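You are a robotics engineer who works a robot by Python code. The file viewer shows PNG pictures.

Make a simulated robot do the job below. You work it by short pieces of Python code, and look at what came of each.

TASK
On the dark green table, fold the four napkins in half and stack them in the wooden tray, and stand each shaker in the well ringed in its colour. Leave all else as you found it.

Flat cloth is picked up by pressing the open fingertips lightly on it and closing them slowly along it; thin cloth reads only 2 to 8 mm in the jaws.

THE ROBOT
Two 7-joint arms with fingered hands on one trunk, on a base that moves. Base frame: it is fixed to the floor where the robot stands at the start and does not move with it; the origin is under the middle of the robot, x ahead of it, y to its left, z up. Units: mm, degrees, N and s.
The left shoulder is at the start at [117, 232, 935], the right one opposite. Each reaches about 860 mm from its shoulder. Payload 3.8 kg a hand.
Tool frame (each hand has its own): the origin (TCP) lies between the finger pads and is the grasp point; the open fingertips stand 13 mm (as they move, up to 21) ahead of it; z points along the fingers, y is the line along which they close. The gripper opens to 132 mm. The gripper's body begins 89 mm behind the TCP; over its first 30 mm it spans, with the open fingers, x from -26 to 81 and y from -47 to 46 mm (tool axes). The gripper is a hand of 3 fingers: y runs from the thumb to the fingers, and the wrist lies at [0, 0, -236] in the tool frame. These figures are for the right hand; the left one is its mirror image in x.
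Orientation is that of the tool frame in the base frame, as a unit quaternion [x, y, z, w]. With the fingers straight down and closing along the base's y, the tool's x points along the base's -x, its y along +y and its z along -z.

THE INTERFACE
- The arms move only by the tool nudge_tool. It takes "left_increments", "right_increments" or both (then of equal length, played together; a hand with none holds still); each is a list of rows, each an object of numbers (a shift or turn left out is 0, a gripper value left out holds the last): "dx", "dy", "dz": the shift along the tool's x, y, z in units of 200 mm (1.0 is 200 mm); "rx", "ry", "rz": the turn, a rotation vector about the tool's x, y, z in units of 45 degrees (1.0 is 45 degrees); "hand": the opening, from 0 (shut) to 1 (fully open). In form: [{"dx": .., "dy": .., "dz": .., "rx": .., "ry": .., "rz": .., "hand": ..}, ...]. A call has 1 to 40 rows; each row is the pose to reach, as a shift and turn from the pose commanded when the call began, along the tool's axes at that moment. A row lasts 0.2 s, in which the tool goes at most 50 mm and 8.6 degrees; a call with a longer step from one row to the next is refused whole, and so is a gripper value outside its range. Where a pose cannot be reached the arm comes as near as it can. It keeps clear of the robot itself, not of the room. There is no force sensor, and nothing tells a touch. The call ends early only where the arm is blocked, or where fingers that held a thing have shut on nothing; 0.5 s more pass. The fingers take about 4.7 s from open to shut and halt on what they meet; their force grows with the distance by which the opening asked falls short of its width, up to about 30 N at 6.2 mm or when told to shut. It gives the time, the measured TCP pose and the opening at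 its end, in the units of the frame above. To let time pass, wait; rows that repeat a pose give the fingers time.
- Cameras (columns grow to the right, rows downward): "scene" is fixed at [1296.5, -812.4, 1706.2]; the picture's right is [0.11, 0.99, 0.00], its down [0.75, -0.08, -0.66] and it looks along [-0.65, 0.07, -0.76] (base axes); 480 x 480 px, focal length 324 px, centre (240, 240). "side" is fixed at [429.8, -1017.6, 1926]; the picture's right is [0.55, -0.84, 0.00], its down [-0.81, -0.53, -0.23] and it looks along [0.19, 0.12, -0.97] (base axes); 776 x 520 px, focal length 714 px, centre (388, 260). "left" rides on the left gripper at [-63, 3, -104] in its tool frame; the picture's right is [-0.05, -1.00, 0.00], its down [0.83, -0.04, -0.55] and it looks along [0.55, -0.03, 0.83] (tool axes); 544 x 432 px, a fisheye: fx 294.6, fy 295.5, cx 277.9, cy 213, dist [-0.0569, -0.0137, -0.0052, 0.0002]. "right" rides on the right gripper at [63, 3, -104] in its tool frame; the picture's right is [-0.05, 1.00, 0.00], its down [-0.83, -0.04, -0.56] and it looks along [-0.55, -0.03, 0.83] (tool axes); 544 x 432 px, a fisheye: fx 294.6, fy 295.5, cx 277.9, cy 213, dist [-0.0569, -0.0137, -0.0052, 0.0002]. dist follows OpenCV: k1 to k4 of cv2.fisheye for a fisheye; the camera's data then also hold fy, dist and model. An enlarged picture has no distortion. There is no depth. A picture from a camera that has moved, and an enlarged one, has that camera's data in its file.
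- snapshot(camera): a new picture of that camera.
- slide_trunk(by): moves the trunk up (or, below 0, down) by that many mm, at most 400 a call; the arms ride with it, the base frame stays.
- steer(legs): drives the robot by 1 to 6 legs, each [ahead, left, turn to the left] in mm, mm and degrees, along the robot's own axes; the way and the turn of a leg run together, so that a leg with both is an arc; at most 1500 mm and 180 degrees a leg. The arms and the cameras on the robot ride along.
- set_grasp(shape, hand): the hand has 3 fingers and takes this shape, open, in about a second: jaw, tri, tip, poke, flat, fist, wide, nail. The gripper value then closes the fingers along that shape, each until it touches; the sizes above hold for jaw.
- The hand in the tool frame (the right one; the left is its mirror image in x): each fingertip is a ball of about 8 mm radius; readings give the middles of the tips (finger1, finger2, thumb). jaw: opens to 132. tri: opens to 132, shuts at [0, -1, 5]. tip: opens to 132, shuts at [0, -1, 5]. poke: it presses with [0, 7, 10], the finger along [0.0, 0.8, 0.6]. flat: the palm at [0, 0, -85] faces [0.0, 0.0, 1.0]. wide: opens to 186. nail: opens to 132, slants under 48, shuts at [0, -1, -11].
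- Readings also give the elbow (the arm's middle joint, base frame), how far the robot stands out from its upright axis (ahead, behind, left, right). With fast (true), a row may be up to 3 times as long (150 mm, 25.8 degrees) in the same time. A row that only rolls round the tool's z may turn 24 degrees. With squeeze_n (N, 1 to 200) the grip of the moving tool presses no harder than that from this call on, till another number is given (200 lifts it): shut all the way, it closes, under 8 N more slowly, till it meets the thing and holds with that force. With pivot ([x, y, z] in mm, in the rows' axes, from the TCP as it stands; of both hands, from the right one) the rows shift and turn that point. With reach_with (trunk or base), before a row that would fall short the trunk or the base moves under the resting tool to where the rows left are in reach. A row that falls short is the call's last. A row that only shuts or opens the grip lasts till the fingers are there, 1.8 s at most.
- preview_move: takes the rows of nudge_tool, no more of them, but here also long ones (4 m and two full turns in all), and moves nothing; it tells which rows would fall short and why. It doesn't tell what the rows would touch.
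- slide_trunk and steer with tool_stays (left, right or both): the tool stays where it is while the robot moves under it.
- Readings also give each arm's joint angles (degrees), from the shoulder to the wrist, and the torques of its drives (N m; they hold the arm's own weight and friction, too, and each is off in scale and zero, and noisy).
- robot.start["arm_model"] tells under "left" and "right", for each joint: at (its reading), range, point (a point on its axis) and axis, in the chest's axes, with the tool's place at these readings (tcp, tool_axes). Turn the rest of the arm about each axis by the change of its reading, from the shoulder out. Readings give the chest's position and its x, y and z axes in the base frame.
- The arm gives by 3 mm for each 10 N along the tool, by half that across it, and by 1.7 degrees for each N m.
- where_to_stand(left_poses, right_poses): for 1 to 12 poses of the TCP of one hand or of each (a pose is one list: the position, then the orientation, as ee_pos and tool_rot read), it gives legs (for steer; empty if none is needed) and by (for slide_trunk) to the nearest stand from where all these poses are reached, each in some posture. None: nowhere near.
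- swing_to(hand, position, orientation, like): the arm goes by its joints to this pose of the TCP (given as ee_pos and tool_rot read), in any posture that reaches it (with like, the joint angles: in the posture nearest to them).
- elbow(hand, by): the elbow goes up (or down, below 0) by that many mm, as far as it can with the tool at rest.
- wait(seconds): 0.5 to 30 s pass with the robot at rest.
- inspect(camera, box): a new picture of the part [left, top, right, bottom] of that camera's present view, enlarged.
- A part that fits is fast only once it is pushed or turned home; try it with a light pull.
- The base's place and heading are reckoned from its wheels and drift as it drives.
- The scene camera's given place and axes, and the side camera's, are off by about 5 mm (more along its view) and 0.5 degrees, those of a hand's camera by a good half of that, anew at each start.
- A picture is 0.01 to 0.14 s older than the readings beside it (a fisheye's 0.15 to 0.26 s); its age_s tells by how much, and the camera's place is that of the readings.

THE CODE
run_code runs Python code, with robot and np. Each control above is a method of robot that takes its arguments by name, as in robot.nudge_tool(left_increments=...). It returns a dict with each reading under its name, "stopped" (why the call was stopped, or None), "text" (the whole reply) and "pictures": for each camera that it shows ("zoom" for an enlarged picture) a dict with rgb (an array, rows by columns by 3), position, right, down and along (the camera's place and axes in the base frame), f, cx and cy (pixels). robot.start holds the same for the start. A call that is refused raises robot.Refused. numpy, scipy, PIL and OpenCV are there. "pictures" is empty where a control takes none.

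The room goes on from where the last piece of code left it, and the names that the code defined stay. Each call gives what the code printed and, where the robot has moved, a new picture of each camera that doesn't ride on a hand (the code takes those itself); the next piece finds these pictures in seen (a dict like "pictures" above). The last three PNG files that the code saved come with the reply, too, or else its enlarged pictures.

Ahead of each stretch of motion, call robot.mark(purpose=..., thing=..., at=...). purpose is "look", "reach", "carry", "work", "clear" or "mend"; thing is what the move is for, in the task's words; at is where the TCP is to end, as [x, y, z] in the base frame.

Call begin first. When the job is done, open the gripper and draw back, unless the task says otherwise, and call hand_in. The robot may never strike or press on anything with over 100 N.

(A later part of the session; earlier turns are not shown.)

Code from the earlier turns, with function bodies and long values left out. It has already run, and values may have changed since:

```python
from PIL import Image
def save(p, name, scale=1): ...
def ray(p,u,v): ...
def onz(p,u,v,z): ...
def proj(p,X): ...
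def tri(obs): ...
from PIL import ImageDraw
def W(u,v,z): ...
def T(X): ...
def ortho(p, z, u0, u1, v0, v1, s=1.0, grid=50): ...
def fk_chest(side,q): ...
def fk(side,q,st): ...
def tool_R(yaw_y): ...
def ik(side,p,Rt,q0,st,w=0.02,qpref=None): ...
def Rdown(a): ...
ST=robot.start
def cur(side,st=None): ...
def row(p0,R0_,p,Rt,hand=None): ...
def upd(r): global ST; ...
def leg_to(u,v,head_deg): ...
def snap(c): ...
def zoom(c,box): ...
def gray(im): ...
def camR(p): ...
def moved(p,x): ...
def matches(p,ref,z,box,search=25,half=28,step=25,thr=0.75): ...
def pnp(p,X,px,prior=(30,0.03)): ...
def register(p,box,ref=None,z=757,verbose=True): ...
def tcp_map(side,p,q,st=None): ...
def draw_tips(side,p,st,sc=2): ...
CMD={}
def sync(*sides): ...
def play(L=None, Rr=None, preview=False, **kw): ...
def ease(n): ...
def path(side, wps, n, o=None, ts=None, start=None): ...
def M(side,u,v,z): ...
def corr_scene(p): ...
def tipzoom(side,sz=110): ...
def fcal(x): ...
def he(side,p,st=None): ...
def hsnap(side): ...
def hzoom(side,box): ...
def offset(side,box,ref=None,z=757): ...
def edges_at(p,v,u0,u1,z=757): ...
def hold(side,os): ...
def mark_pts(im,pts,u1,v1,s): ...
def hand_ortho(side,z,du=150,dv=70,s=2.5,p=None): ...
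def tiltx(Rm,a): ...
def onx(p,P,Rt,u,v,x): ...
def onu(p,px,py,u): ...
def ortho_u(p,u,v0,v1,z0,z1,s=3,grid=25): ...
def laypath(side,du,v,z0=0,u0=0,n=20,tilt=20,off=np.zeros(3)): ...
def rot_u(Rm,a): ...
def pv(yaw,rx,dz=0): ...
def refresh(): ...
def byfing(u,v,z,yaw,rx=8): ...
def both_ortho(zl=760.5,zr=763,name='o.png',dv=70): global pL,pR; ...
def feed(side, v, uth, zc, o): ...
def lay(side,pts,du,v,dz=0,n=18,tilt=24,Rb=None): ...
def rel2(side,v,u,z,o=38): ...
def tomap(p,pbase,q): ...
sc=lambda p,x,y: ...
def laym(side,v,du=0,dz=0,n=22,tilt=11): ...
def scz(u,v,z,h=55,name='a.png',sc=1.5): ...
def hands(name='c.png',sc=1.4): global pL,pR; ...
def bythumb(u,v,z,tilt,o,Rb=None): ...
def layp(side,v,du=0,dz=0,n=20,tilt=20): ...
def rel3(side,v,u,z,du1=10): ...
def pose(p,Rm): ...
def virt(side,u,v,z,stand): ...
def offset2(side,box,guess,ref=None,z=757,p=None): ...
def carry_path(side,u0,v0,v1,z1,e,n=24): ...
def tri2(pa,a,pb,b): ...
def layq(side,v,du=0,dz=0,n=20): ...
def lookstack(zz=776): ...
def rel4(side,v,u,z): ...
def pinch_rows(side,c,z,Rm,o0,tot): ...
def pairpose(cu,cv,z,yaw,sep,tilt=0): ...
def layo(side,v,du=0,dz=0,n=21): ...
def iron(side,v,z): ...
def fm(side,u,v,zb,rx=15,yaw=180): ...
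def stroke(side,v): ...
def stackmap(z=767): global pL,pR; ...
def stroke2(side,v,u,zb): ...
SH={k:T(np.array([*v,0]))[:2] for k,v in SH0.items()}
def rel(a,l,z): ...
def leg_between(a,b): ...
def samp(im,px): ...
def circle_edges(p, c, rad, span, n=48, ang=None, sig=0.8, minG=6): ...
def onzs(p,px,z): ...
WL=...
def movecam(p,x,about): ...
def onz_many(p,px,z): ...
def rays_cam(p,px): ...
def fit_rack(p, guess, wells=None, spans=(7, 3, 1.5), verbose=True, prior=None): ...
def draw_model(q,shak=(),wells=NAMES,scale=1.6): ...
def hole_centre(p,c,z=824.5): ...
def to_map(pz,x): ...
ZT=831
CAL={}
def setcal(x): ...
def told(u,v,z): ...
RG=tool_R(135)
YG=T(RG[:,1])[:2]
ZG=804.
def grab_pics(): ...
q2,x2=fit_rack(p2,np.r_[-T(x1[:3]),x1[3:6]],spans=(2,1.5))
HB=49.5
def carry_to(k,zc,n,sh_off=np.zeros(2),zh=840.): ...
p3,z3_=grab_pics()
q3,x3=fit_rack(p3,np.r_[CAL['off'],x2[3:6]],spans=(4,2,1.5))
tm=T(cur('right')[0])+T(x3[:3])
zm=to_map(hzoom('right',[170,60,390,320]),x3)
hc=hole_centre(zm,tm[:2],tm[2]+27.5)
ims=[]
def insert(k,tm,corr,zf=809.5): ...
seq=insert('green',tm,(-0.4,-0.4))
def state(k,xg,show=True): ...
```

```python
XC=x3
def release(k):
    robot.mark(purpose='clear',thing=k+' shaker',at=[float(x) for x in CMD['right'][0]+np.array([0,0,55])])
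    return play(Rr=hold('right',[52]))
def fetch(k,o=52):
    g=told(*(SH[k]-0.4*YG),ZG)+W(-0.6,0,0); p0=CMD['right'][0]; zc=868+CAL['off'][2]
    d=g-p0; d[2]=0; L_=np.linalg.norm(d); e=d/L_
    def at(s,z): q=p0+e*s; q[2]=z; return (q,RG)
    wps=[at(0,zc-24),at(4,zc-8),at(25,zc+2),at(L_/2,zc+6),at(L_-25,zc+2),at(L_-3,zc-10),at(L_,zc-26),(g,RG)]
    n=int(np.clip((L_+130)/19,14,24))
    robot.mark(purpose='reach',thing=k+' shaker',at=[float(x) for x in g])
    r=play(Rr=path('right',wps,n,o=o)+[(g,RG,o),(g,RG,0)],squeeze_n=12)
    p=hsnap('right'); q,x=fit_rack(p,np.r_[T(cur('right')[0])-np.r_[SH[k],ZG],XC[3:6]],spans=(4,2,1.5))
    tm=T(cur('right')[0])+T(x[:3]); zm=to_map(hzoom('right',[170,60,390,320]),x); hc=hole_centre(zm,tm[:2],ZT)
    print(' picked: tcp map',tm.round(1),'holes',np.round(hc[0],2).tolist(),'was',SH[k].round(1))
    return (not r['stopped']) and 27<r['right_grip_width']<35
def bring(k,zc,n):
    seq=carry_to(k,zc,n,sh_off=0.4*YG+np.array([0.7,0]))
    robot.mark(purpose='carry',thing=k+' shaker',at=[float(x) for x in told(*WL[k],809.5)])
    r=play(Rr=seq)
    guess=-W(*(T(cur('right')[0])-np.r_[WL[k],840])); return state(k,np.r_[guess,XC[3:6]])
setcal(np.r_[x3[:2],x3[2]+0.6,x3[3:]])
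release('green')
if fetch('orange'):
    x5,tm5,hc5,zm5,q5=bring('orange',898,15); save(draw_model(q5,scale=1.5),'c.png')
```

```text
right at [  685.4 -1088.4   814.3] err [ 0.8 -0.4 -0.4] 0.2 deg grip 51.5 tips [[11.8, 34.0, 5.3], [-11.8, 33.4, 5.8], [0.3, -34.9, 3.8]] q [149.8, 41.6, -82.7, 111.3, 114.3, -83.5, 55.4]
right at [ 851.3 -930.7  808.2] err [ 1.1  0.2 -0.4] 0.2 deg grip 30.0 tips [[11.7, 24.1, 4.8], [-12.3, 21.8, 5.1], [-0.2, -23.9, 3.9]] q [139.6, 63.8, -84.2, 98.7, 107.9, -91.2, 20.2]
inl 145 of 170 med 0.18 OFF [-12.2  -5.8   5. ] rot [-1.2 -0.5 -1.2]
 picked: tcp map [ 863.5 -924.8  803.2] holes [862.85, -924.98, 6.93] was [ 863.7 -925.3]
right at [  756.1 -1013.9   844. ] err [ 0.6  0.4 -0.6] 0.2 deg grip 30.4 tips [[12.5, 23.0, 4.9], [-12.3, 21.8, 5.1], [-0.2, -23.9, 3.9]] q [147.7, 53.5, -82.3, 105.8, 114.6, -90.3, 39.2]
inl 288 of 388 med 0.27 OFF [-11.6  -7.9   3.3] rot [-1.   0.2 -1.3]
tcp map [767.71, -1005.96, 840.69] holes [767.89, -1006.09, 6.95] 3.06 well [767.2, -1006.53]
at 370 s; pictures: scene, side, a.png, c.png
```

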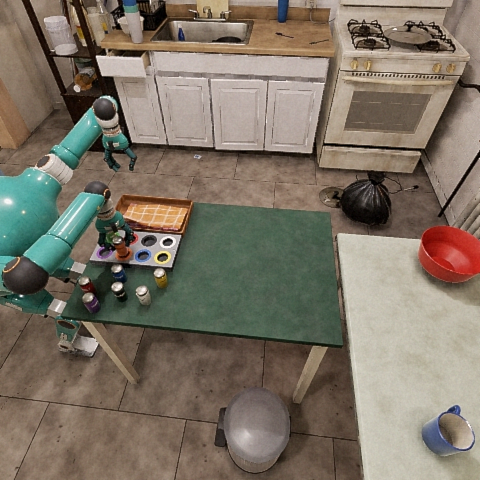

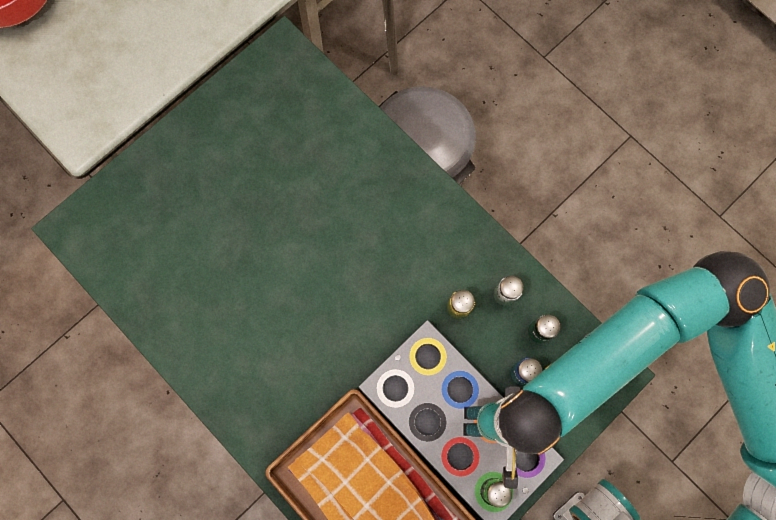

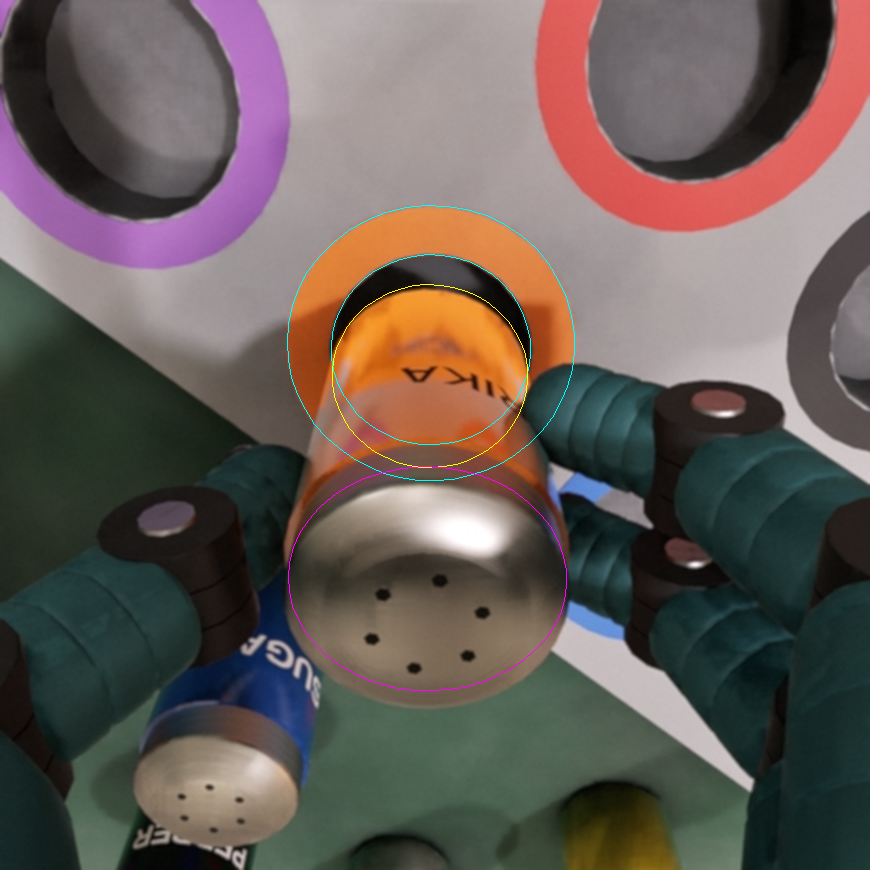

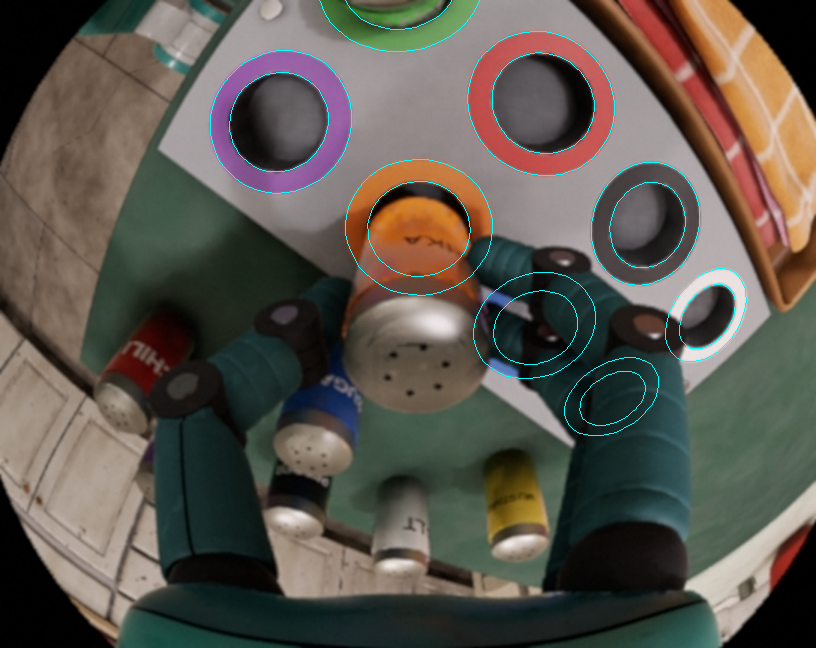

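```python
def seat(k,hc,x):
    corr=WL[k]-hc[0][:2]; print(' corr',corr.round(2))
    if np.linalg.norm(corr)>3 or abs(hc[0][2]-7)>0.25: print('CHECK'); return False
    p0=CMD['right'][0]; pe=p0+W(*corr,0); pe[2]=814.0; pm=pe.copy(); pm[2]=p0[2]-3.5
    r=play(Rr=[(pm,RG,None)]+path('right',[(pe,RG)],6,start=(pm,RG)))
    x4,tm4,hc4,_,_=state(k,x,show=False)
    ok=(not r['stopped']) and np.linalg.norm(hc4[0][:2]-WL[k])<2.2 and tm4[2]<813.5 and abs(hc4[0][2]-7)<0.25
    print(' seated',ok)
    if ok: setcal(np.r_[x[:2],-4.3,x[3:]])
    return ok
if seat('orange',hc5,x5):
    release('orange')
    if fetch('blue'):
        x5,tm5,hc5,zm5,q5=bring('blue',862,11)
```

```text
corr [-0.7 -0.4]
right at [  755.1 -1014.2   815.5] err [0.2 0.5 1.5] 0.3 deg grip 30.4 tips [[12.5, 23.0, 4.9], [-12.3, 21.8, 5.1], [-0.2, -23.9, 3.9]] q [144.9, 53.1, -83.3, 108.0, 111.6, -87.7, 40.5]
inl 298 of 402 med 0.26 OFF [-11.4  -7.4   3.6] rot [-1.  -0.2 -1.2]
tcp map [766.45, -1006.79, 811.94] holes [766.29, -1006.68, 6.96] 0.04 well [767.2, -1006.53]
 seated True
right at [  755.  -1014.6   813.7] err [ 0.1  0.  -0.3] 0.3 deg grip 51.9 tips [[11.7, 34.4, 5.8], [-11.9, 34.2, 6.3], [-1.0, -35.1, 4.1]] q [144.8, 53.1, -83.4, 108.2, 111.5, -87.6, 40.7]
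right at [ 849.  -993.   807.7] err [ 0.7 -0.1 -0.6] 0.3 deg grip 31.2 tips [[12.5, 22.6, 4.7], [-11.6, 21.9, 5.2], [0.2, -24.3, 4.2]] q [140.4, 68.2, -82.8, 113.0, 109.6, -89.6, 30.3]
inl 163 of 227 med 0.27 OFF [-11.2  -5.6   5.1] rot [-1.2 -0.1 -1.3]
 picked: tcp map [ 860.2 -987.4  802.6] holes [860.27, -988.12, 6.95] was [ 860.7 -986.8]
right at [ 754.1 -942.9  844. ] err [ 0.5 -0.3 -0.3] 0.2 deg grip 30.8 tips [[12.5, 22.6, 4.7], [-12.0, 21.0, 5.6], [0.5, -24.7, 4.2]] q [145.3, 49.2, -83.3, 89.7, 111.4, -93.3, 27.4]
inl 271 of 374 med 0.26 OFF [-13.   -8.1   6.2] rot [-1.4  0.5 -1.2]
tcp map [767.12, -934.84, 837.84] holes [768.28, -933.78, 6.92] 0.11 well [767.2, -934.47]
at 380 s; pictures: scene, side, a.png
```

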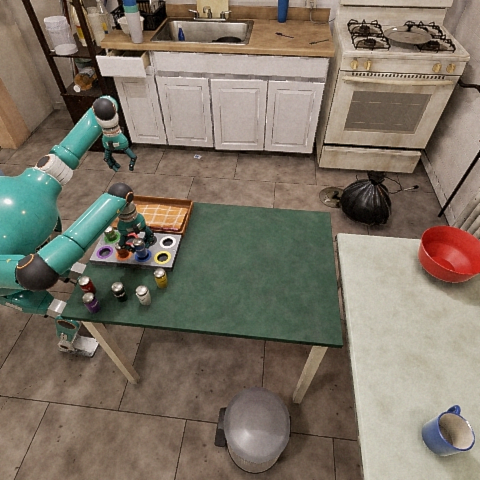

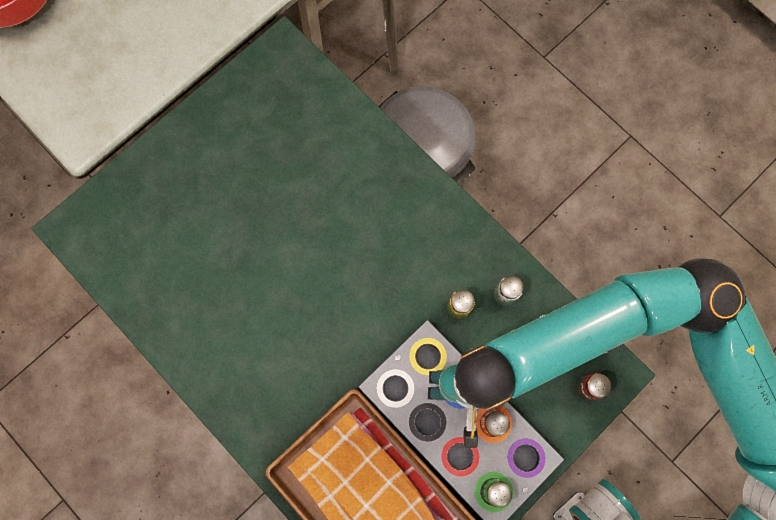

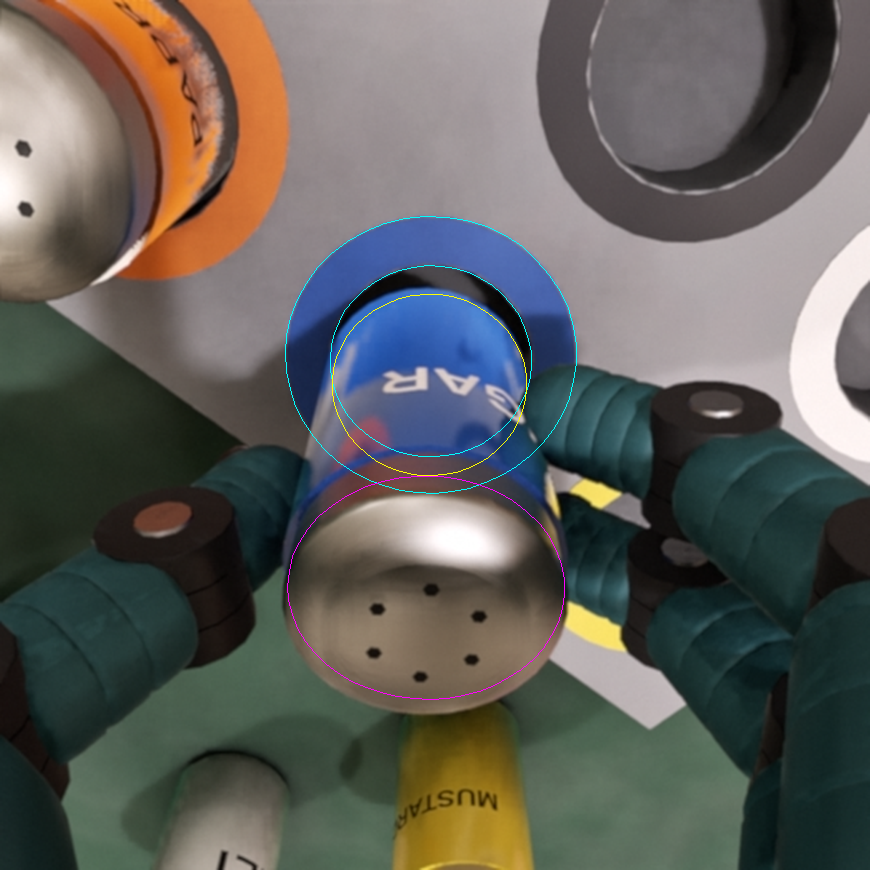

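```python
def seat(k,c,x):
    corr=WL[k]-np.array(c[:2]); print(' corr',corr.round(2))
    if np.linalg.norm(corr)>3: print('CHECK'); return False
    p0=CMD['right'][0]; pe=p0+W(*corr,0); pe[2]=815.0; pm=pe.copy(); pm[2]=p0[2]-3
    r=play(Rr=[(pm,RG,None)]+path('right',[(pe,RG)],6,start=(pm,RG)))
    x4,tm4,hc4,_,_=state(k,x,show=False)
    ok=(not r['stopped']) and np.linalg.norm(hc4[0][:2]-WL[k])<2.6 and tm4[2]<814 and abs(hc4[0][2]-7)<0.25
    print(' seated',ok)
    if ok: setcal(np.r_[x[:2],-4.5,x[3:]])
    return ok
if seat('blue',(767.9,-934.8),x5):
    release('blue')
    if fetch('yellow'):
        x5,tm5,hc5,zm5,q5=bring('yellow',860,11)
```

```text
corr [-0.7  0.3]
right at [ 753.1 -942.4  815.7] err [ 0.1 -0.1  0.7] 0.2 deg grip 30.8 tips [[12.5, 22.6, 4.7], [-12.6, 21.7, 5.4], [0.5, -24.7, 4.2]] q [142.6, 49.1, -83.9, 91.8, 109.1, -90.7, 28.4]
inl 262 of 369 med 0.26 OFF [-12.3  -7.6   4.3] rot [-0.9 -0.  -1.2]
tcp map [765.38, -934.81, 811.44] holes [766.19, -934.25, 6.94] 0.06 well [767.2, -934.47]
 seated True
right at [ 753.1 -942.5  814.3] err [ 0.2 -0.2 -0.7] 0.2 deg grip 51.9 tips [[11.8, 34.3, 4.8], [-12.2, 33.8, 4.5], [-0.2, -35.2, 3.8]] q [142.5, 49.1, -83.9, 91.9, 109.0, -90.6, 28.5]
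right at [ 847.2 -846.4  808.1] err [ 0.6 -0.  -0.4] 0.2 deg grip 31.2 tips [[12.1, 24.3, 4.5], [-11.4, 23.9, 5.0], [0.1, -24.1, 3.1]] q [138.5, 53.7, -86.1, 74.5, 105.9, -92.9, 5.8]
inl 46 of 46 med 0.08 OFF [-13.   -6.8   5.5] rot [-2.1 -0.1 -1. ]
 picked: tcp map [ 860.2 -839.7  802.6] holes [860.8, -838.03, 6.8] was [ 862.  -840.1]
right at [ 752.6 -870.6  844.2] err [ 0.4  0.1 -0.3] 0.2 deg grip 30.0 tips [[12.1, 24.3, 4.5], [-11.5, 23.5, 5.5], [0.3, -23.0, 3.8]] q [143.7, 41.9, -84.2, 68.9, 108.4, -96.1, 13.7]
inl 204 of 272 med 0.2 OFF [-13.   -8.5   6.5] rot [-1.2  0.2 -1.2]
tcp map [765.61, -862.11, 837.68] holes [766.33, -859.85, 6.94] 0.14 well [767.2, -862.4]
at 391 s; pictures: scene, side, a.png
```

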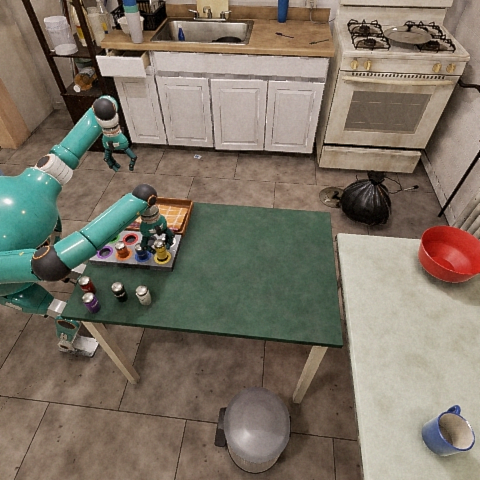

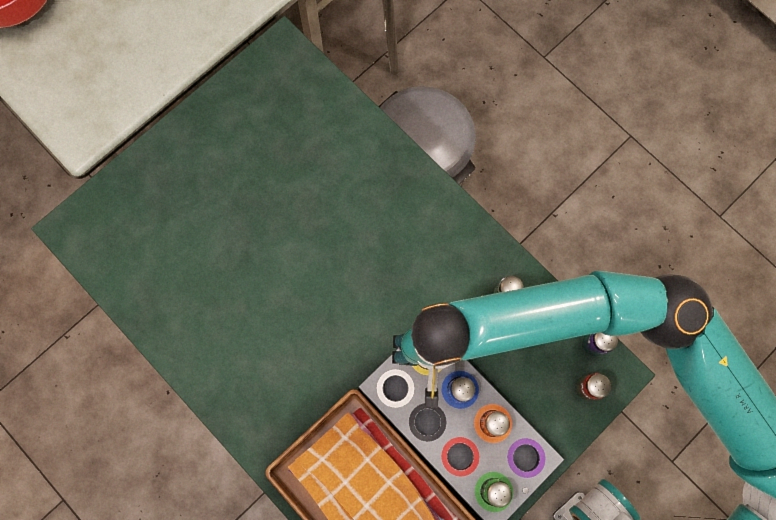

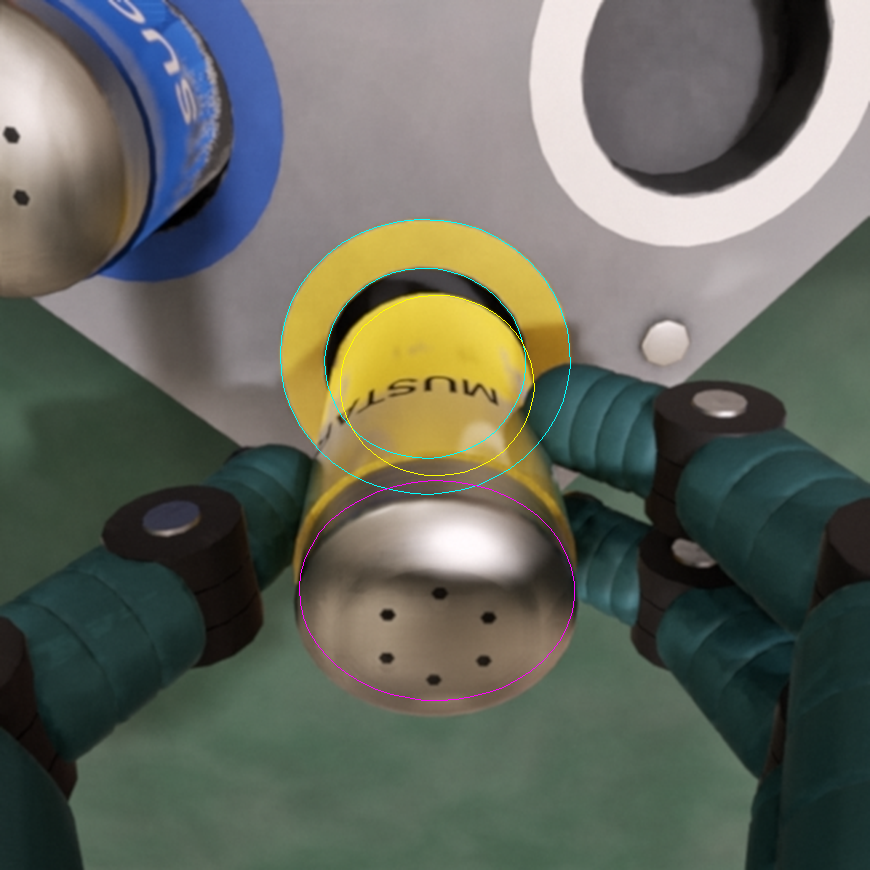

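```python
if seat('yellow',(766.6,-860.6),x5):
    release('yellow')
    if fetch('white'):
        x5,tm5,hc5,zm5,q5=bring('white',903,18)
```

```text
corr [ 0.6 -1.8]
right at [ 753.1 -872.9  816.3] err [ 0.3 -0.3  1.3] 0.2 deg grip 30.0 tips [[12.1, 24.3, 4.5], [-11.5, 23.5, 5.5], [0.3, -23.0, 3.8]] q [141.0, 42.7, -84.3, 72.3, 106.7, -93.4, 15.4]
inl 197 of 258 med 0.21 OFF [-13.   -8.4   6.4] rot [-1.2  0.3 -1.2]
tcp map [766.1, -864.49, 809.93] holes [766.6, -862.49, 6.92] 0.02 well [767.2, -862.4]
 seated True
right at [ 753.4 -872.8  814.6] err [ 0.6 -0.2 -0.4] 0.2 deg grip 51.5 tips [[12.4, 33.5, 5.5], [-12.1, 34.1, 5.7], [0.4, -34.8, 3.6]] q [140.9, 42.7, -84.4, 72.3, 106.7, -93.4, 15.4]
right at [ 921.1 -882.8  807.6] err [ 0.9 -0.  -0.9] 0.2 deg grip 31.6 tips [[11.8, 23.5, 5.1], [-11.9, 21.8, 5.1], [0.5, -24.0, 4.0]] q [136.8, 68.3, -84.5, 89.1, 105.8, -93.2, 6.0]
inl 24 of 29 med 0.16 OFF [-12.   -8.8   6.6] rot [-1.2 -0.3  0. ]
 picked: tcp map [ 933.1 -874.   801. ] holes [931.12, -874.68, 6.83] was [ 933.3 -877.5]
right at [ 681.5 -872.6  844. ] err [-0.1  0.1 -0.5] 0.2 deg grip 31.2 tips [[11.8, 23.5, 5.1], [-11.9, 21.8, 5.1], [0.5, -24.0, 4.0]] q [145.7, 29.5, -84.7, 56.5, 109.0, -96.5, 13.9]
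inl 267 of 408 med 0.32 OFF [-12.8  -9.9   1. ] rot [-0.9  0.1 -1.2]
tcp map [694.31, -862.68, 843.01] holes [694.02, -862.36, 7.03] 1.82 well [695.1, -862.4]
at 403 s; pictures: scene, side, a.png
```

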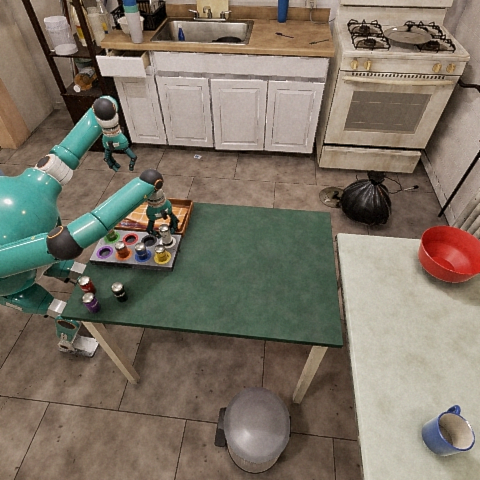

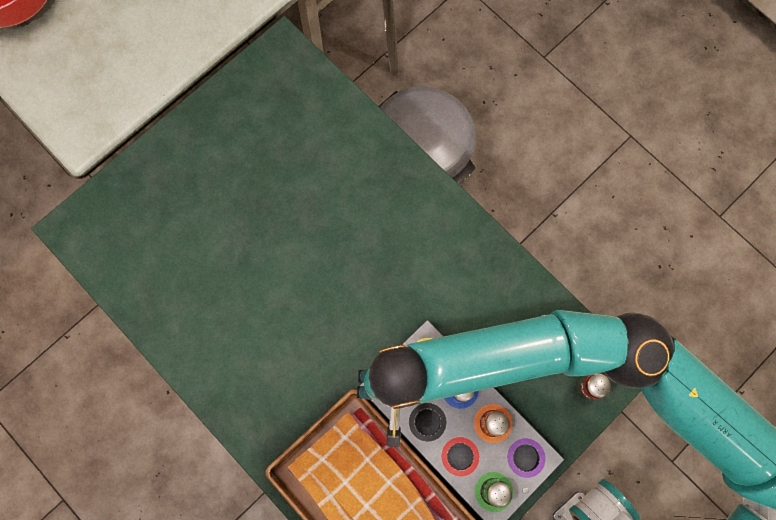

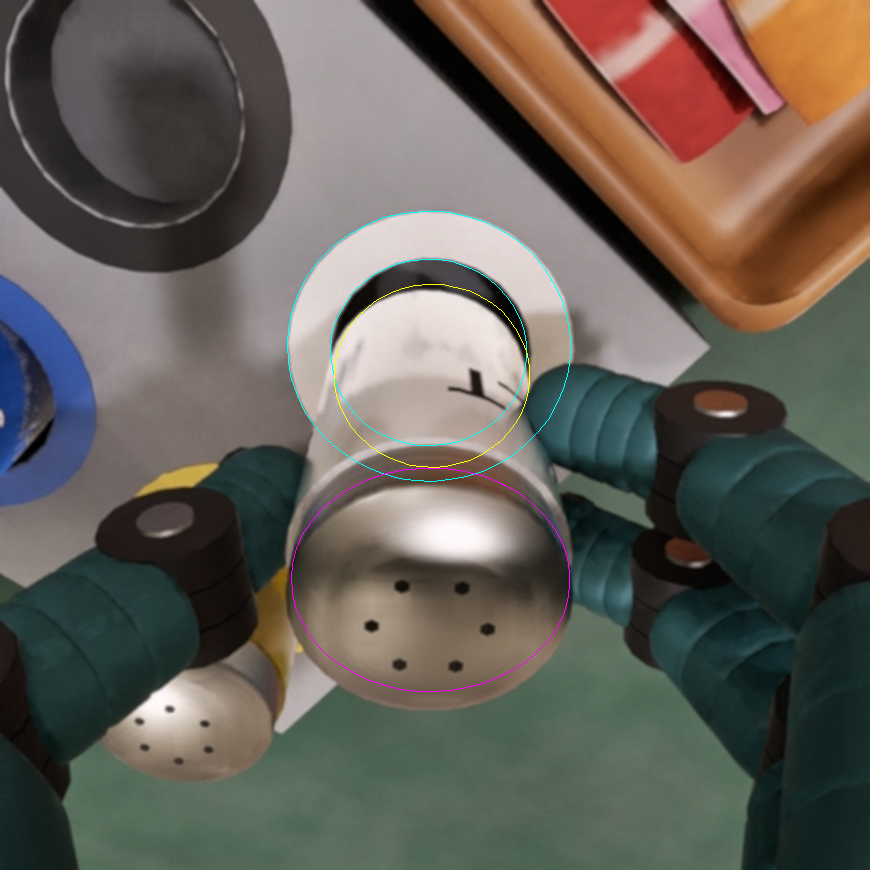

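```python
x5,tm5,hc5,zm5,q5=state('white',np.r_[x5[:2],-5,x5[3:]])
_state=state
def state(k,xg,show=True):
    snap('right'); snap('right'); return _state(k,xg,show)
```

```text
inl 267 of 401 med 0.31 OFF [-12.9 -10.    1.2] rot [-1.   0.2 -1.2]
tcp map [694.42, -862.56, 842.78] holes [694.21, -862.17, 6.99] 1.94 well [695.1, -862.4]
at 403 s; pictures: a.png
```

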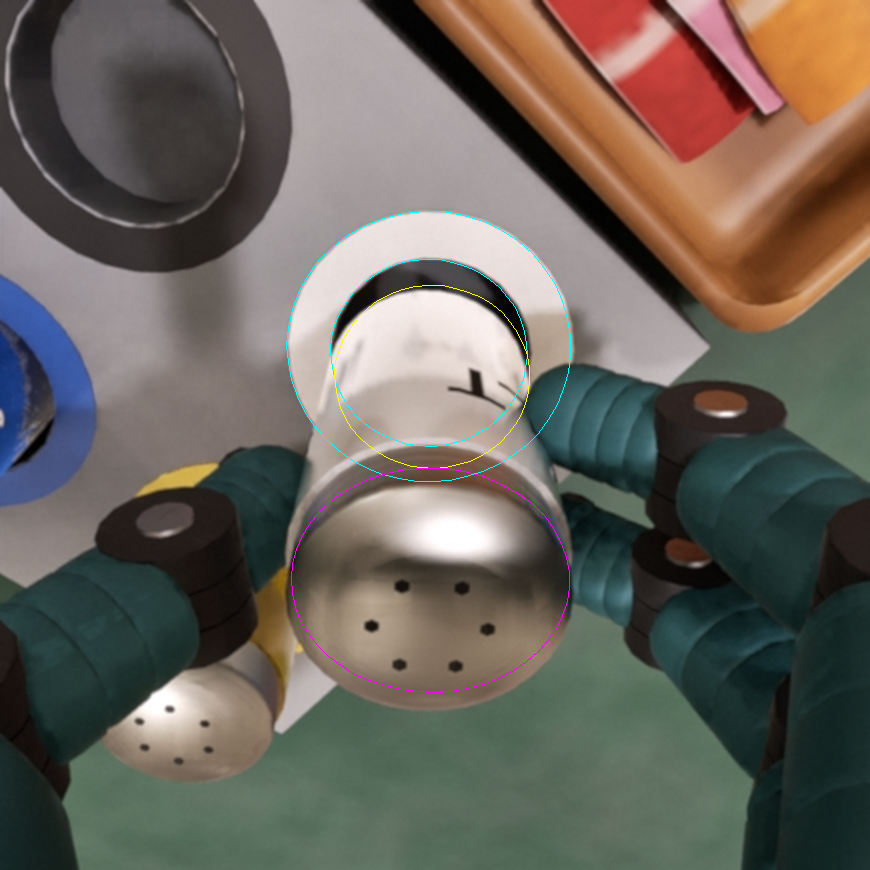

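```python
zz=hzoom('right',[120,30,400,300])
qz,xz=fit_rack(zz,np.r_[-T(x5[:3]),x5[3:6]],wells=['white','black'],spans=(2,1.5),prior=x5[3:6])
save(np.hstack([draw_model(to_map(zz,x5),wells=['white','black','blue'],scale=1.4),draw_model(qz,wells=['white','black','blue'],scale=1.4)]),'a.png'); save(draw_model(q5,scale=1.8),'c.png')
```

```text
inl 99 of 131 med 0.14 OFF [-12.8 -10.1   2. ] rot [-1.3 -0.3 -1.4]
at 403 s; pictures: a.png, c.png
```

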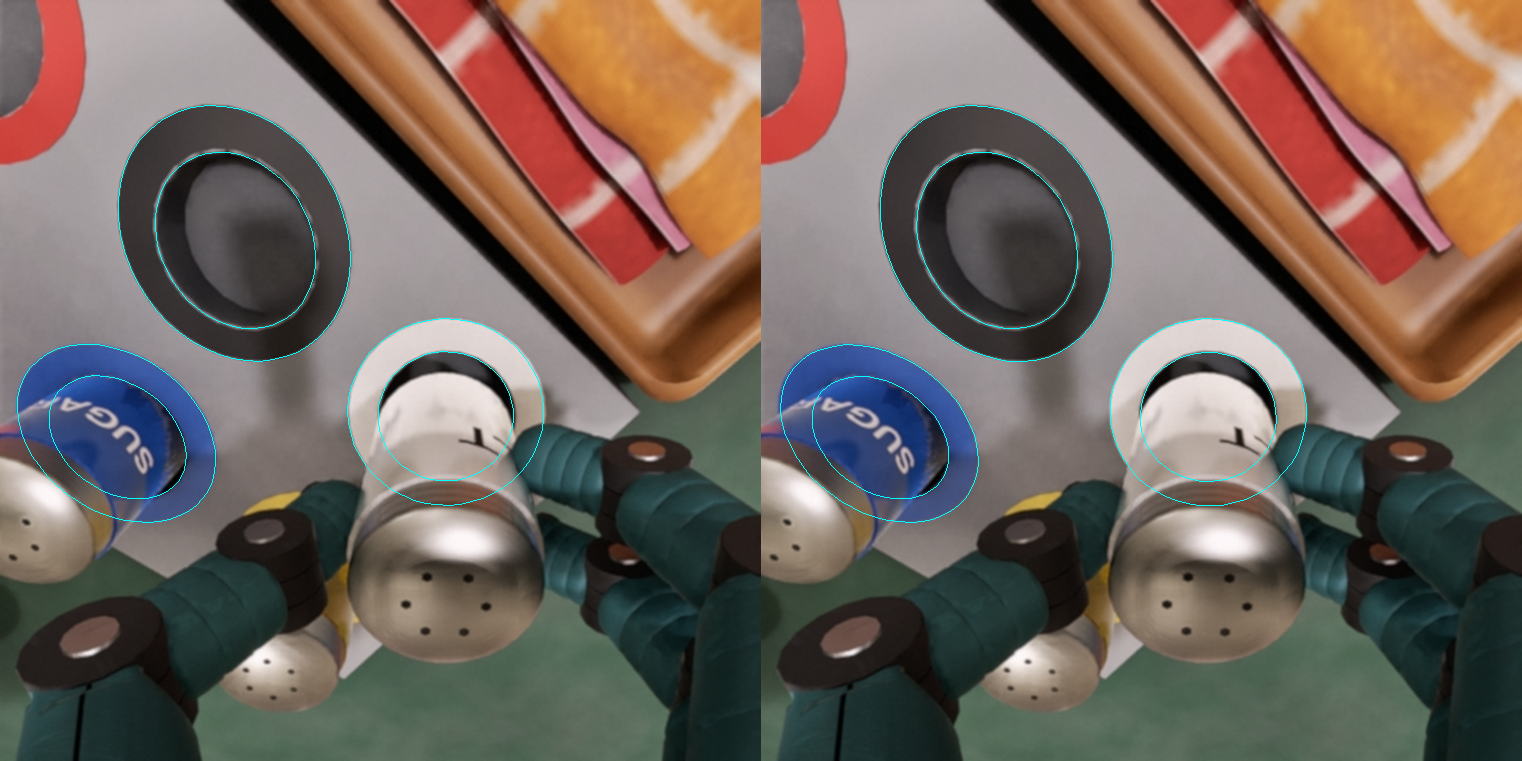

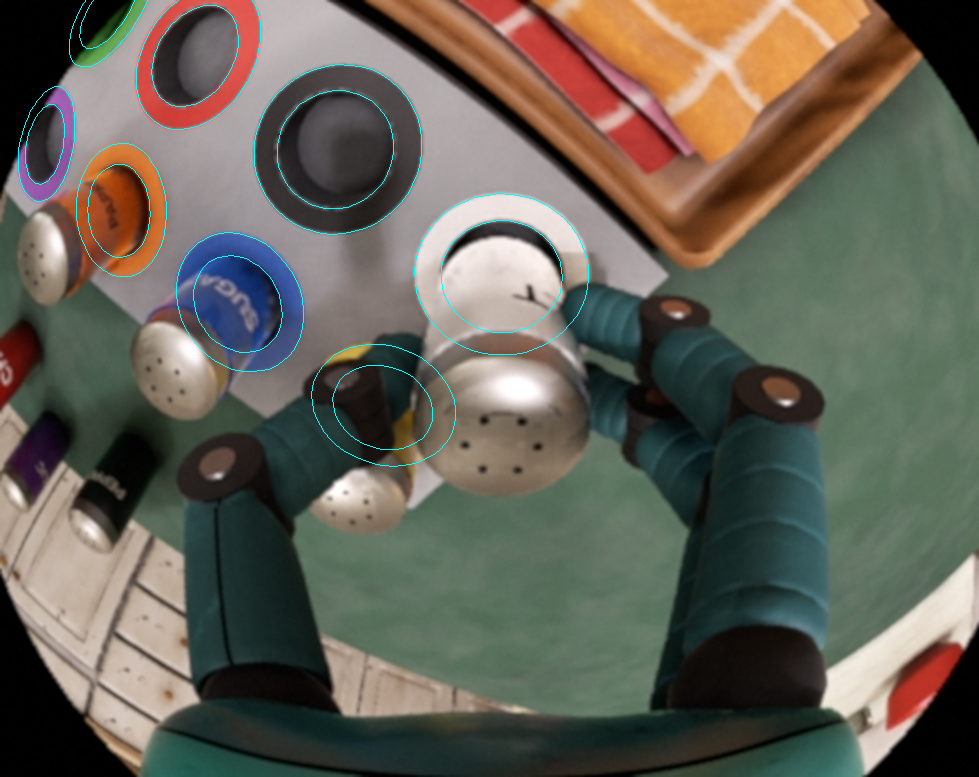

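```python
def seat(k,c,x):
    corr=WL[k]-np.array(c[:2]); print(' corr',corr.round(2))
    if np.linalg.norm(corr)>3.2: print('CHECK'); return False
    p0=CMD['right'][0]; pe=p0+W(*corr,0); pe[2]=810.6+np.clip(-x[2],1.5,5.2); pm=pe.copy(); pm[2]=p0[2]-3
    r=play(Rr=[(pm,RG,None)]+path('right',[(pe,RG)],6,start=(pm,RG)))
    x4,tm4,hc4,_,_=state(k,x,show=False)
    ok=(not r['stopped']) and np.linalg.norm(hc4[0][:2]-WL[k])<2.6 and tm4[2]<814 and abs(hc4[0][2]-7)<0.25
    print(' seated',ok)
    if ok: setcal(np.r_[x[:2],-4.3,x[3:]])
    return ok
if seat('white',(694.5,-861.8),x5):
    release('white')
    if fetch('black'):
        x5,tm5,hc5,zm5,q5=bring('black',903,18)
```

```text
corr [ 0.6 -0.6]
right at [ 683.1 -872.9  815. ] err [0.8 0.4 2.9] 0.3 deg grip 31.2 tips [[12.4, 23.2, 4.7], [-11.9, 21.8, 5.1], [0.5, -24.0, 4.0]] q [142.9, 30.6, -84.8, 60.3, 107.2, -93.6, 15.7]
inl 216 of 331 med 0.31 OFF [-12.6  -9.4   5.8] rot [-1.1  0.1 -1.2]
tcp map [695.63, -863.53, 809.24] holes [696.04, -862.92, 7.07] 2.52 well [695.1, -862.4]
 seated True
right at [ 682.6 -873.   812.1] err [0.3 0.2 0. ] 0.2 deg grip 51.5 tips [[11.8, 33.5, 4.8], [-11.6, 33.6, 5.7], [-0.2, -33.4, 3.4]] q [142.7, 30.5, -84.9, 60.3, 107.2, -93.5, 15.7]
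right at [ 919.3 -964.8  807.6] err [ 0.6  0.2 -0.7] 0.2 deg grip 30.8 tips [[11.6, 23.8, 4.9], [-12.0, 22.7, 4.8], [0.2, -23.7, 4.1]] q [138.2, 77.2, -83.4, 110.0, 108.4, -91.5, 18.1]
inl 52 of 65 med 0.22 OFF [-10.7  -4.6   1.4] rot [-1.1 -1.7 -1.3]
 picked: tcp map [ 930.  -960.2  806.2] holes [930.49, -958.13, 7.29] was [ 929.8 -959.8]
right at [ 684.2 -945.   843.8] err [ 0.9 -0.2 -0.5] 0.2 deg grip 30.8 tips [[11.6, 23.8, 4.9], [-12.0, 22.7, 4.8], [0.2, -23.7, 4.1]] q [146.8, 37.5, -83.2, 79.9, 111.4, -93.3, 29.4]
inl 255 of 392 med 0.31 OFF [-11.5  -9.4   1.9] rot [-1.3  0.2 -1.3]
tcp map [695.72, -935.6, 841.94] holes [695.43, -934.71, 6.99] 0.07 well [695.1, -934.47]
at 416 s; pictures: scene, side, a.png
```

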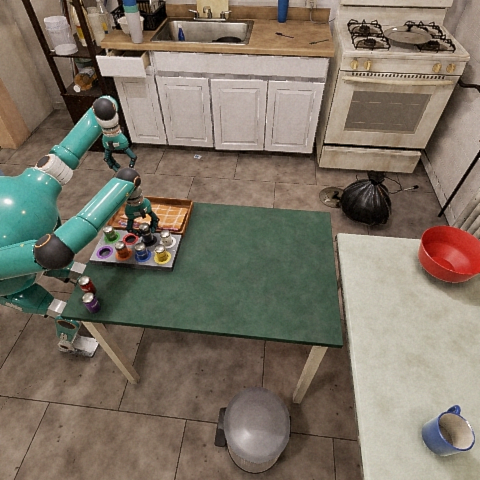

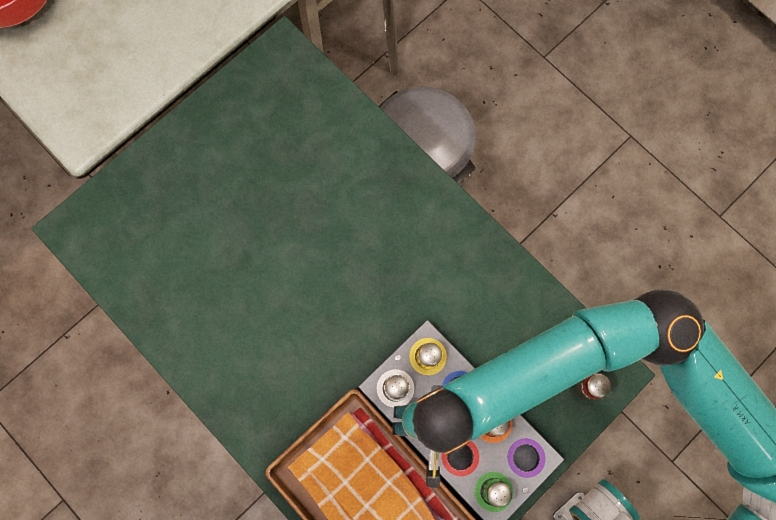

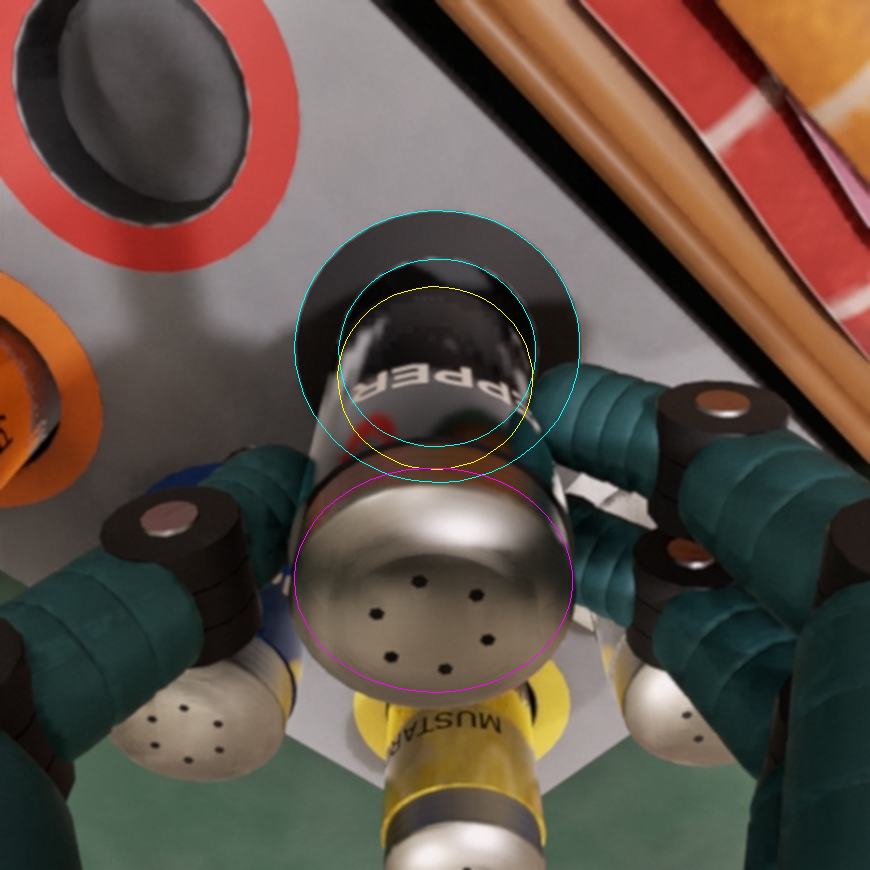

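```python
def seat(k,c,x):
    corr=WL[k]-np.array(c[:2]); print(' corr',corr.round(2))
    if np.linalg.norm(corr)>3.2: print('CHECK'); return False
    p0=CMD['right'][0]; pe=p0+W(*corr,0); pe[2]=814.8; pm=pe.copy(); pm[2]=p0[2]-3
    r=play(Rr=[(pm,RG,None)]+path('right',[(pe,RG)],6,start=(pm,RG)))
    x4,tm4,hc4,_,_=state(k,np.r_[x[:2],-4.5,x[3:]],show=False)
    ok=(not r['stopped']) and np.linalg.norm(hc4[0][:2]-WL[k])<2.6 and tm4[2]<815 and abs(hc4[0][2]-7)<0.25
    print(' seated',ok)
    if ok: setcal(np.r_[x[:2],-4.3,x[3:]])
    return ok
if seat('black',(695.3,-934.7),x5):
    release('black')
    if fetch('red'):
        x5,tm5,hc5,zm5,q5=bring('red',903,18)
```

```text
corr [-0.2  0.2]
right at [ 683.6 -944.5  815.5] err [0.4 0.  0.7] 0.2 deg grip 30.8 tips [[11.6, 23.8, 4.9], [-12.1, 21.7, 5.9], [0.2, -23.7, 4.1]] q [144.8, 37.5, -85.1, 82.0, 110.0, -89.9, 30.3]
inl 281 of 401 med 0.27 OFF [-11.9  -9.2   3.8] rot [-1.1  0.1 -1.3]
tcp map [695.51, -935.31, 811.73] holes [694.88, -934.68, 6.94] 0.05 well [695.1, -934.47]
 seated True
right at [ 683.6 -944.6  814.5] err [ 0.5 -0.1 -0.3] 0.2 deg grip 51.5 tips [[12.3, 34.4, 4.6], [-11.7, 33.0, 4.8], [-0.3, -35.0, 3.9]] q [144.7, 37.5, -85.1, 82.0, 110.0, -89.9, 30.3]
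right at [  911.4 -1079.5   807.8] err [ 0.7  0.1 -0.5] 0.2 deg grip 32.0 tips [[12.6, 24.4, 4.3], [-12.4, 22.3, 4.8], [-0.1, -24.1, 3.9]] q [141.3, 84.9, -80.1, 133.9, 113.8, -89.1, 34.8]
inl 68 of 84 med 0.21 OFF [-8.6 -3.7  3.1] rot [-0.4 -1.7 -1.7]
 picked: tcp map [  919.9 -1075.8   804.7] holes [917.73, -1076.13, 7.17] was [  919.3 -1075.1]
right at [  685.  -1017.    843.8] err [ 0.2 -0.8 -0.5] 0.3 deg grip 28.9 tips [[11.7, 26.1, 6.3], [-11.8, 18.1, 4.2], [-0.4, -21.6, 4.1]] q [150.1, 41.3, -83.4, 96.3, 115.1, -89.2, 41.7]
inl 213 of 345 med 0.37 OFF [-11.1 -10.6   4.3] rot [-1.1 -0.1 -1.3]
tcp map [696.13, -1006.49, 839.47] holes [695.34, -1003.67, 9.13] 4.68 well [695.1, -1006.53]
at 428 s; pictures: scene, side, a.png
```

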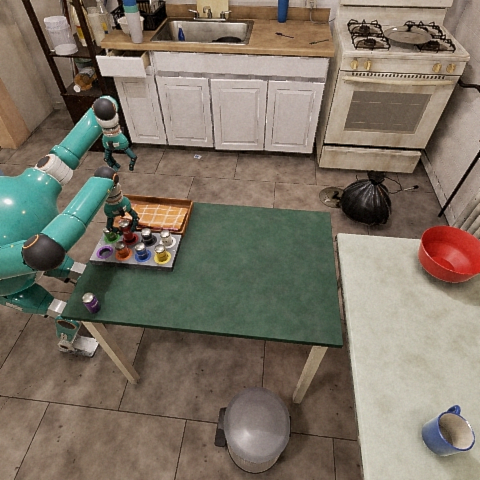

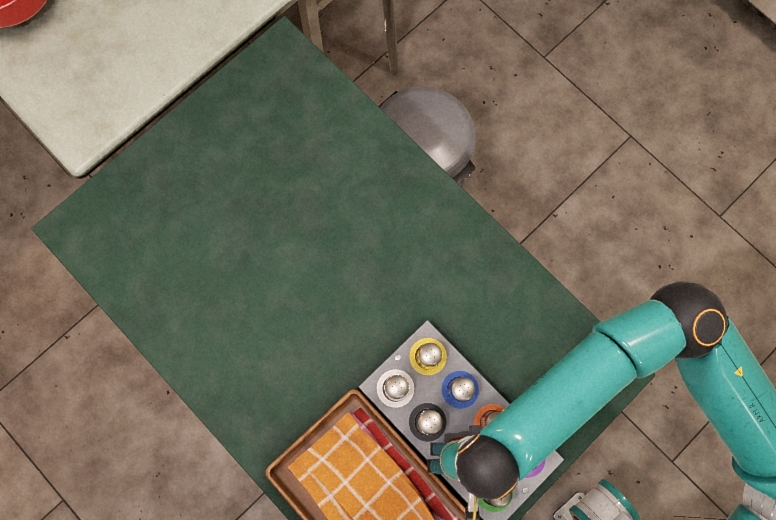

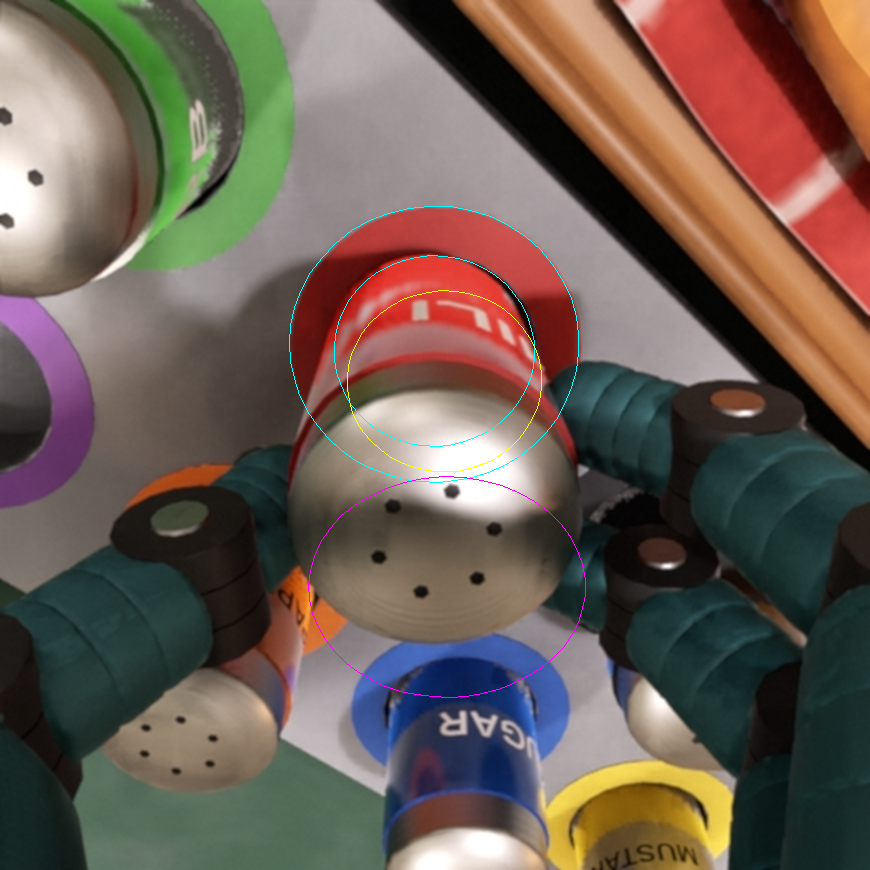

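```python
XG=T(RG[:,0])[:2]
for dz in (24,27.5,31):
    h=hole_centre(zm5,tm5[:2]+11*XG,tm5[2]+dz); print(dz,np.round(h[0],2).tolist(),round(h[1],2))
zz=to_map(hzoom('right',[215,100,345,230]),x5); save(zz,'a.png',1.8)
za=scz(700,-1000,815,h=22,name='b.png',sc=1.8)
```

```text
24 [688.04, -1011.91, 7.15] 0.25
27.5 [686.26, -1013.34, 6.84] 0.34
31 [684.45, -1014.92, 6.54] 0.27
at 428 s; pictures: a.png, b.png
```

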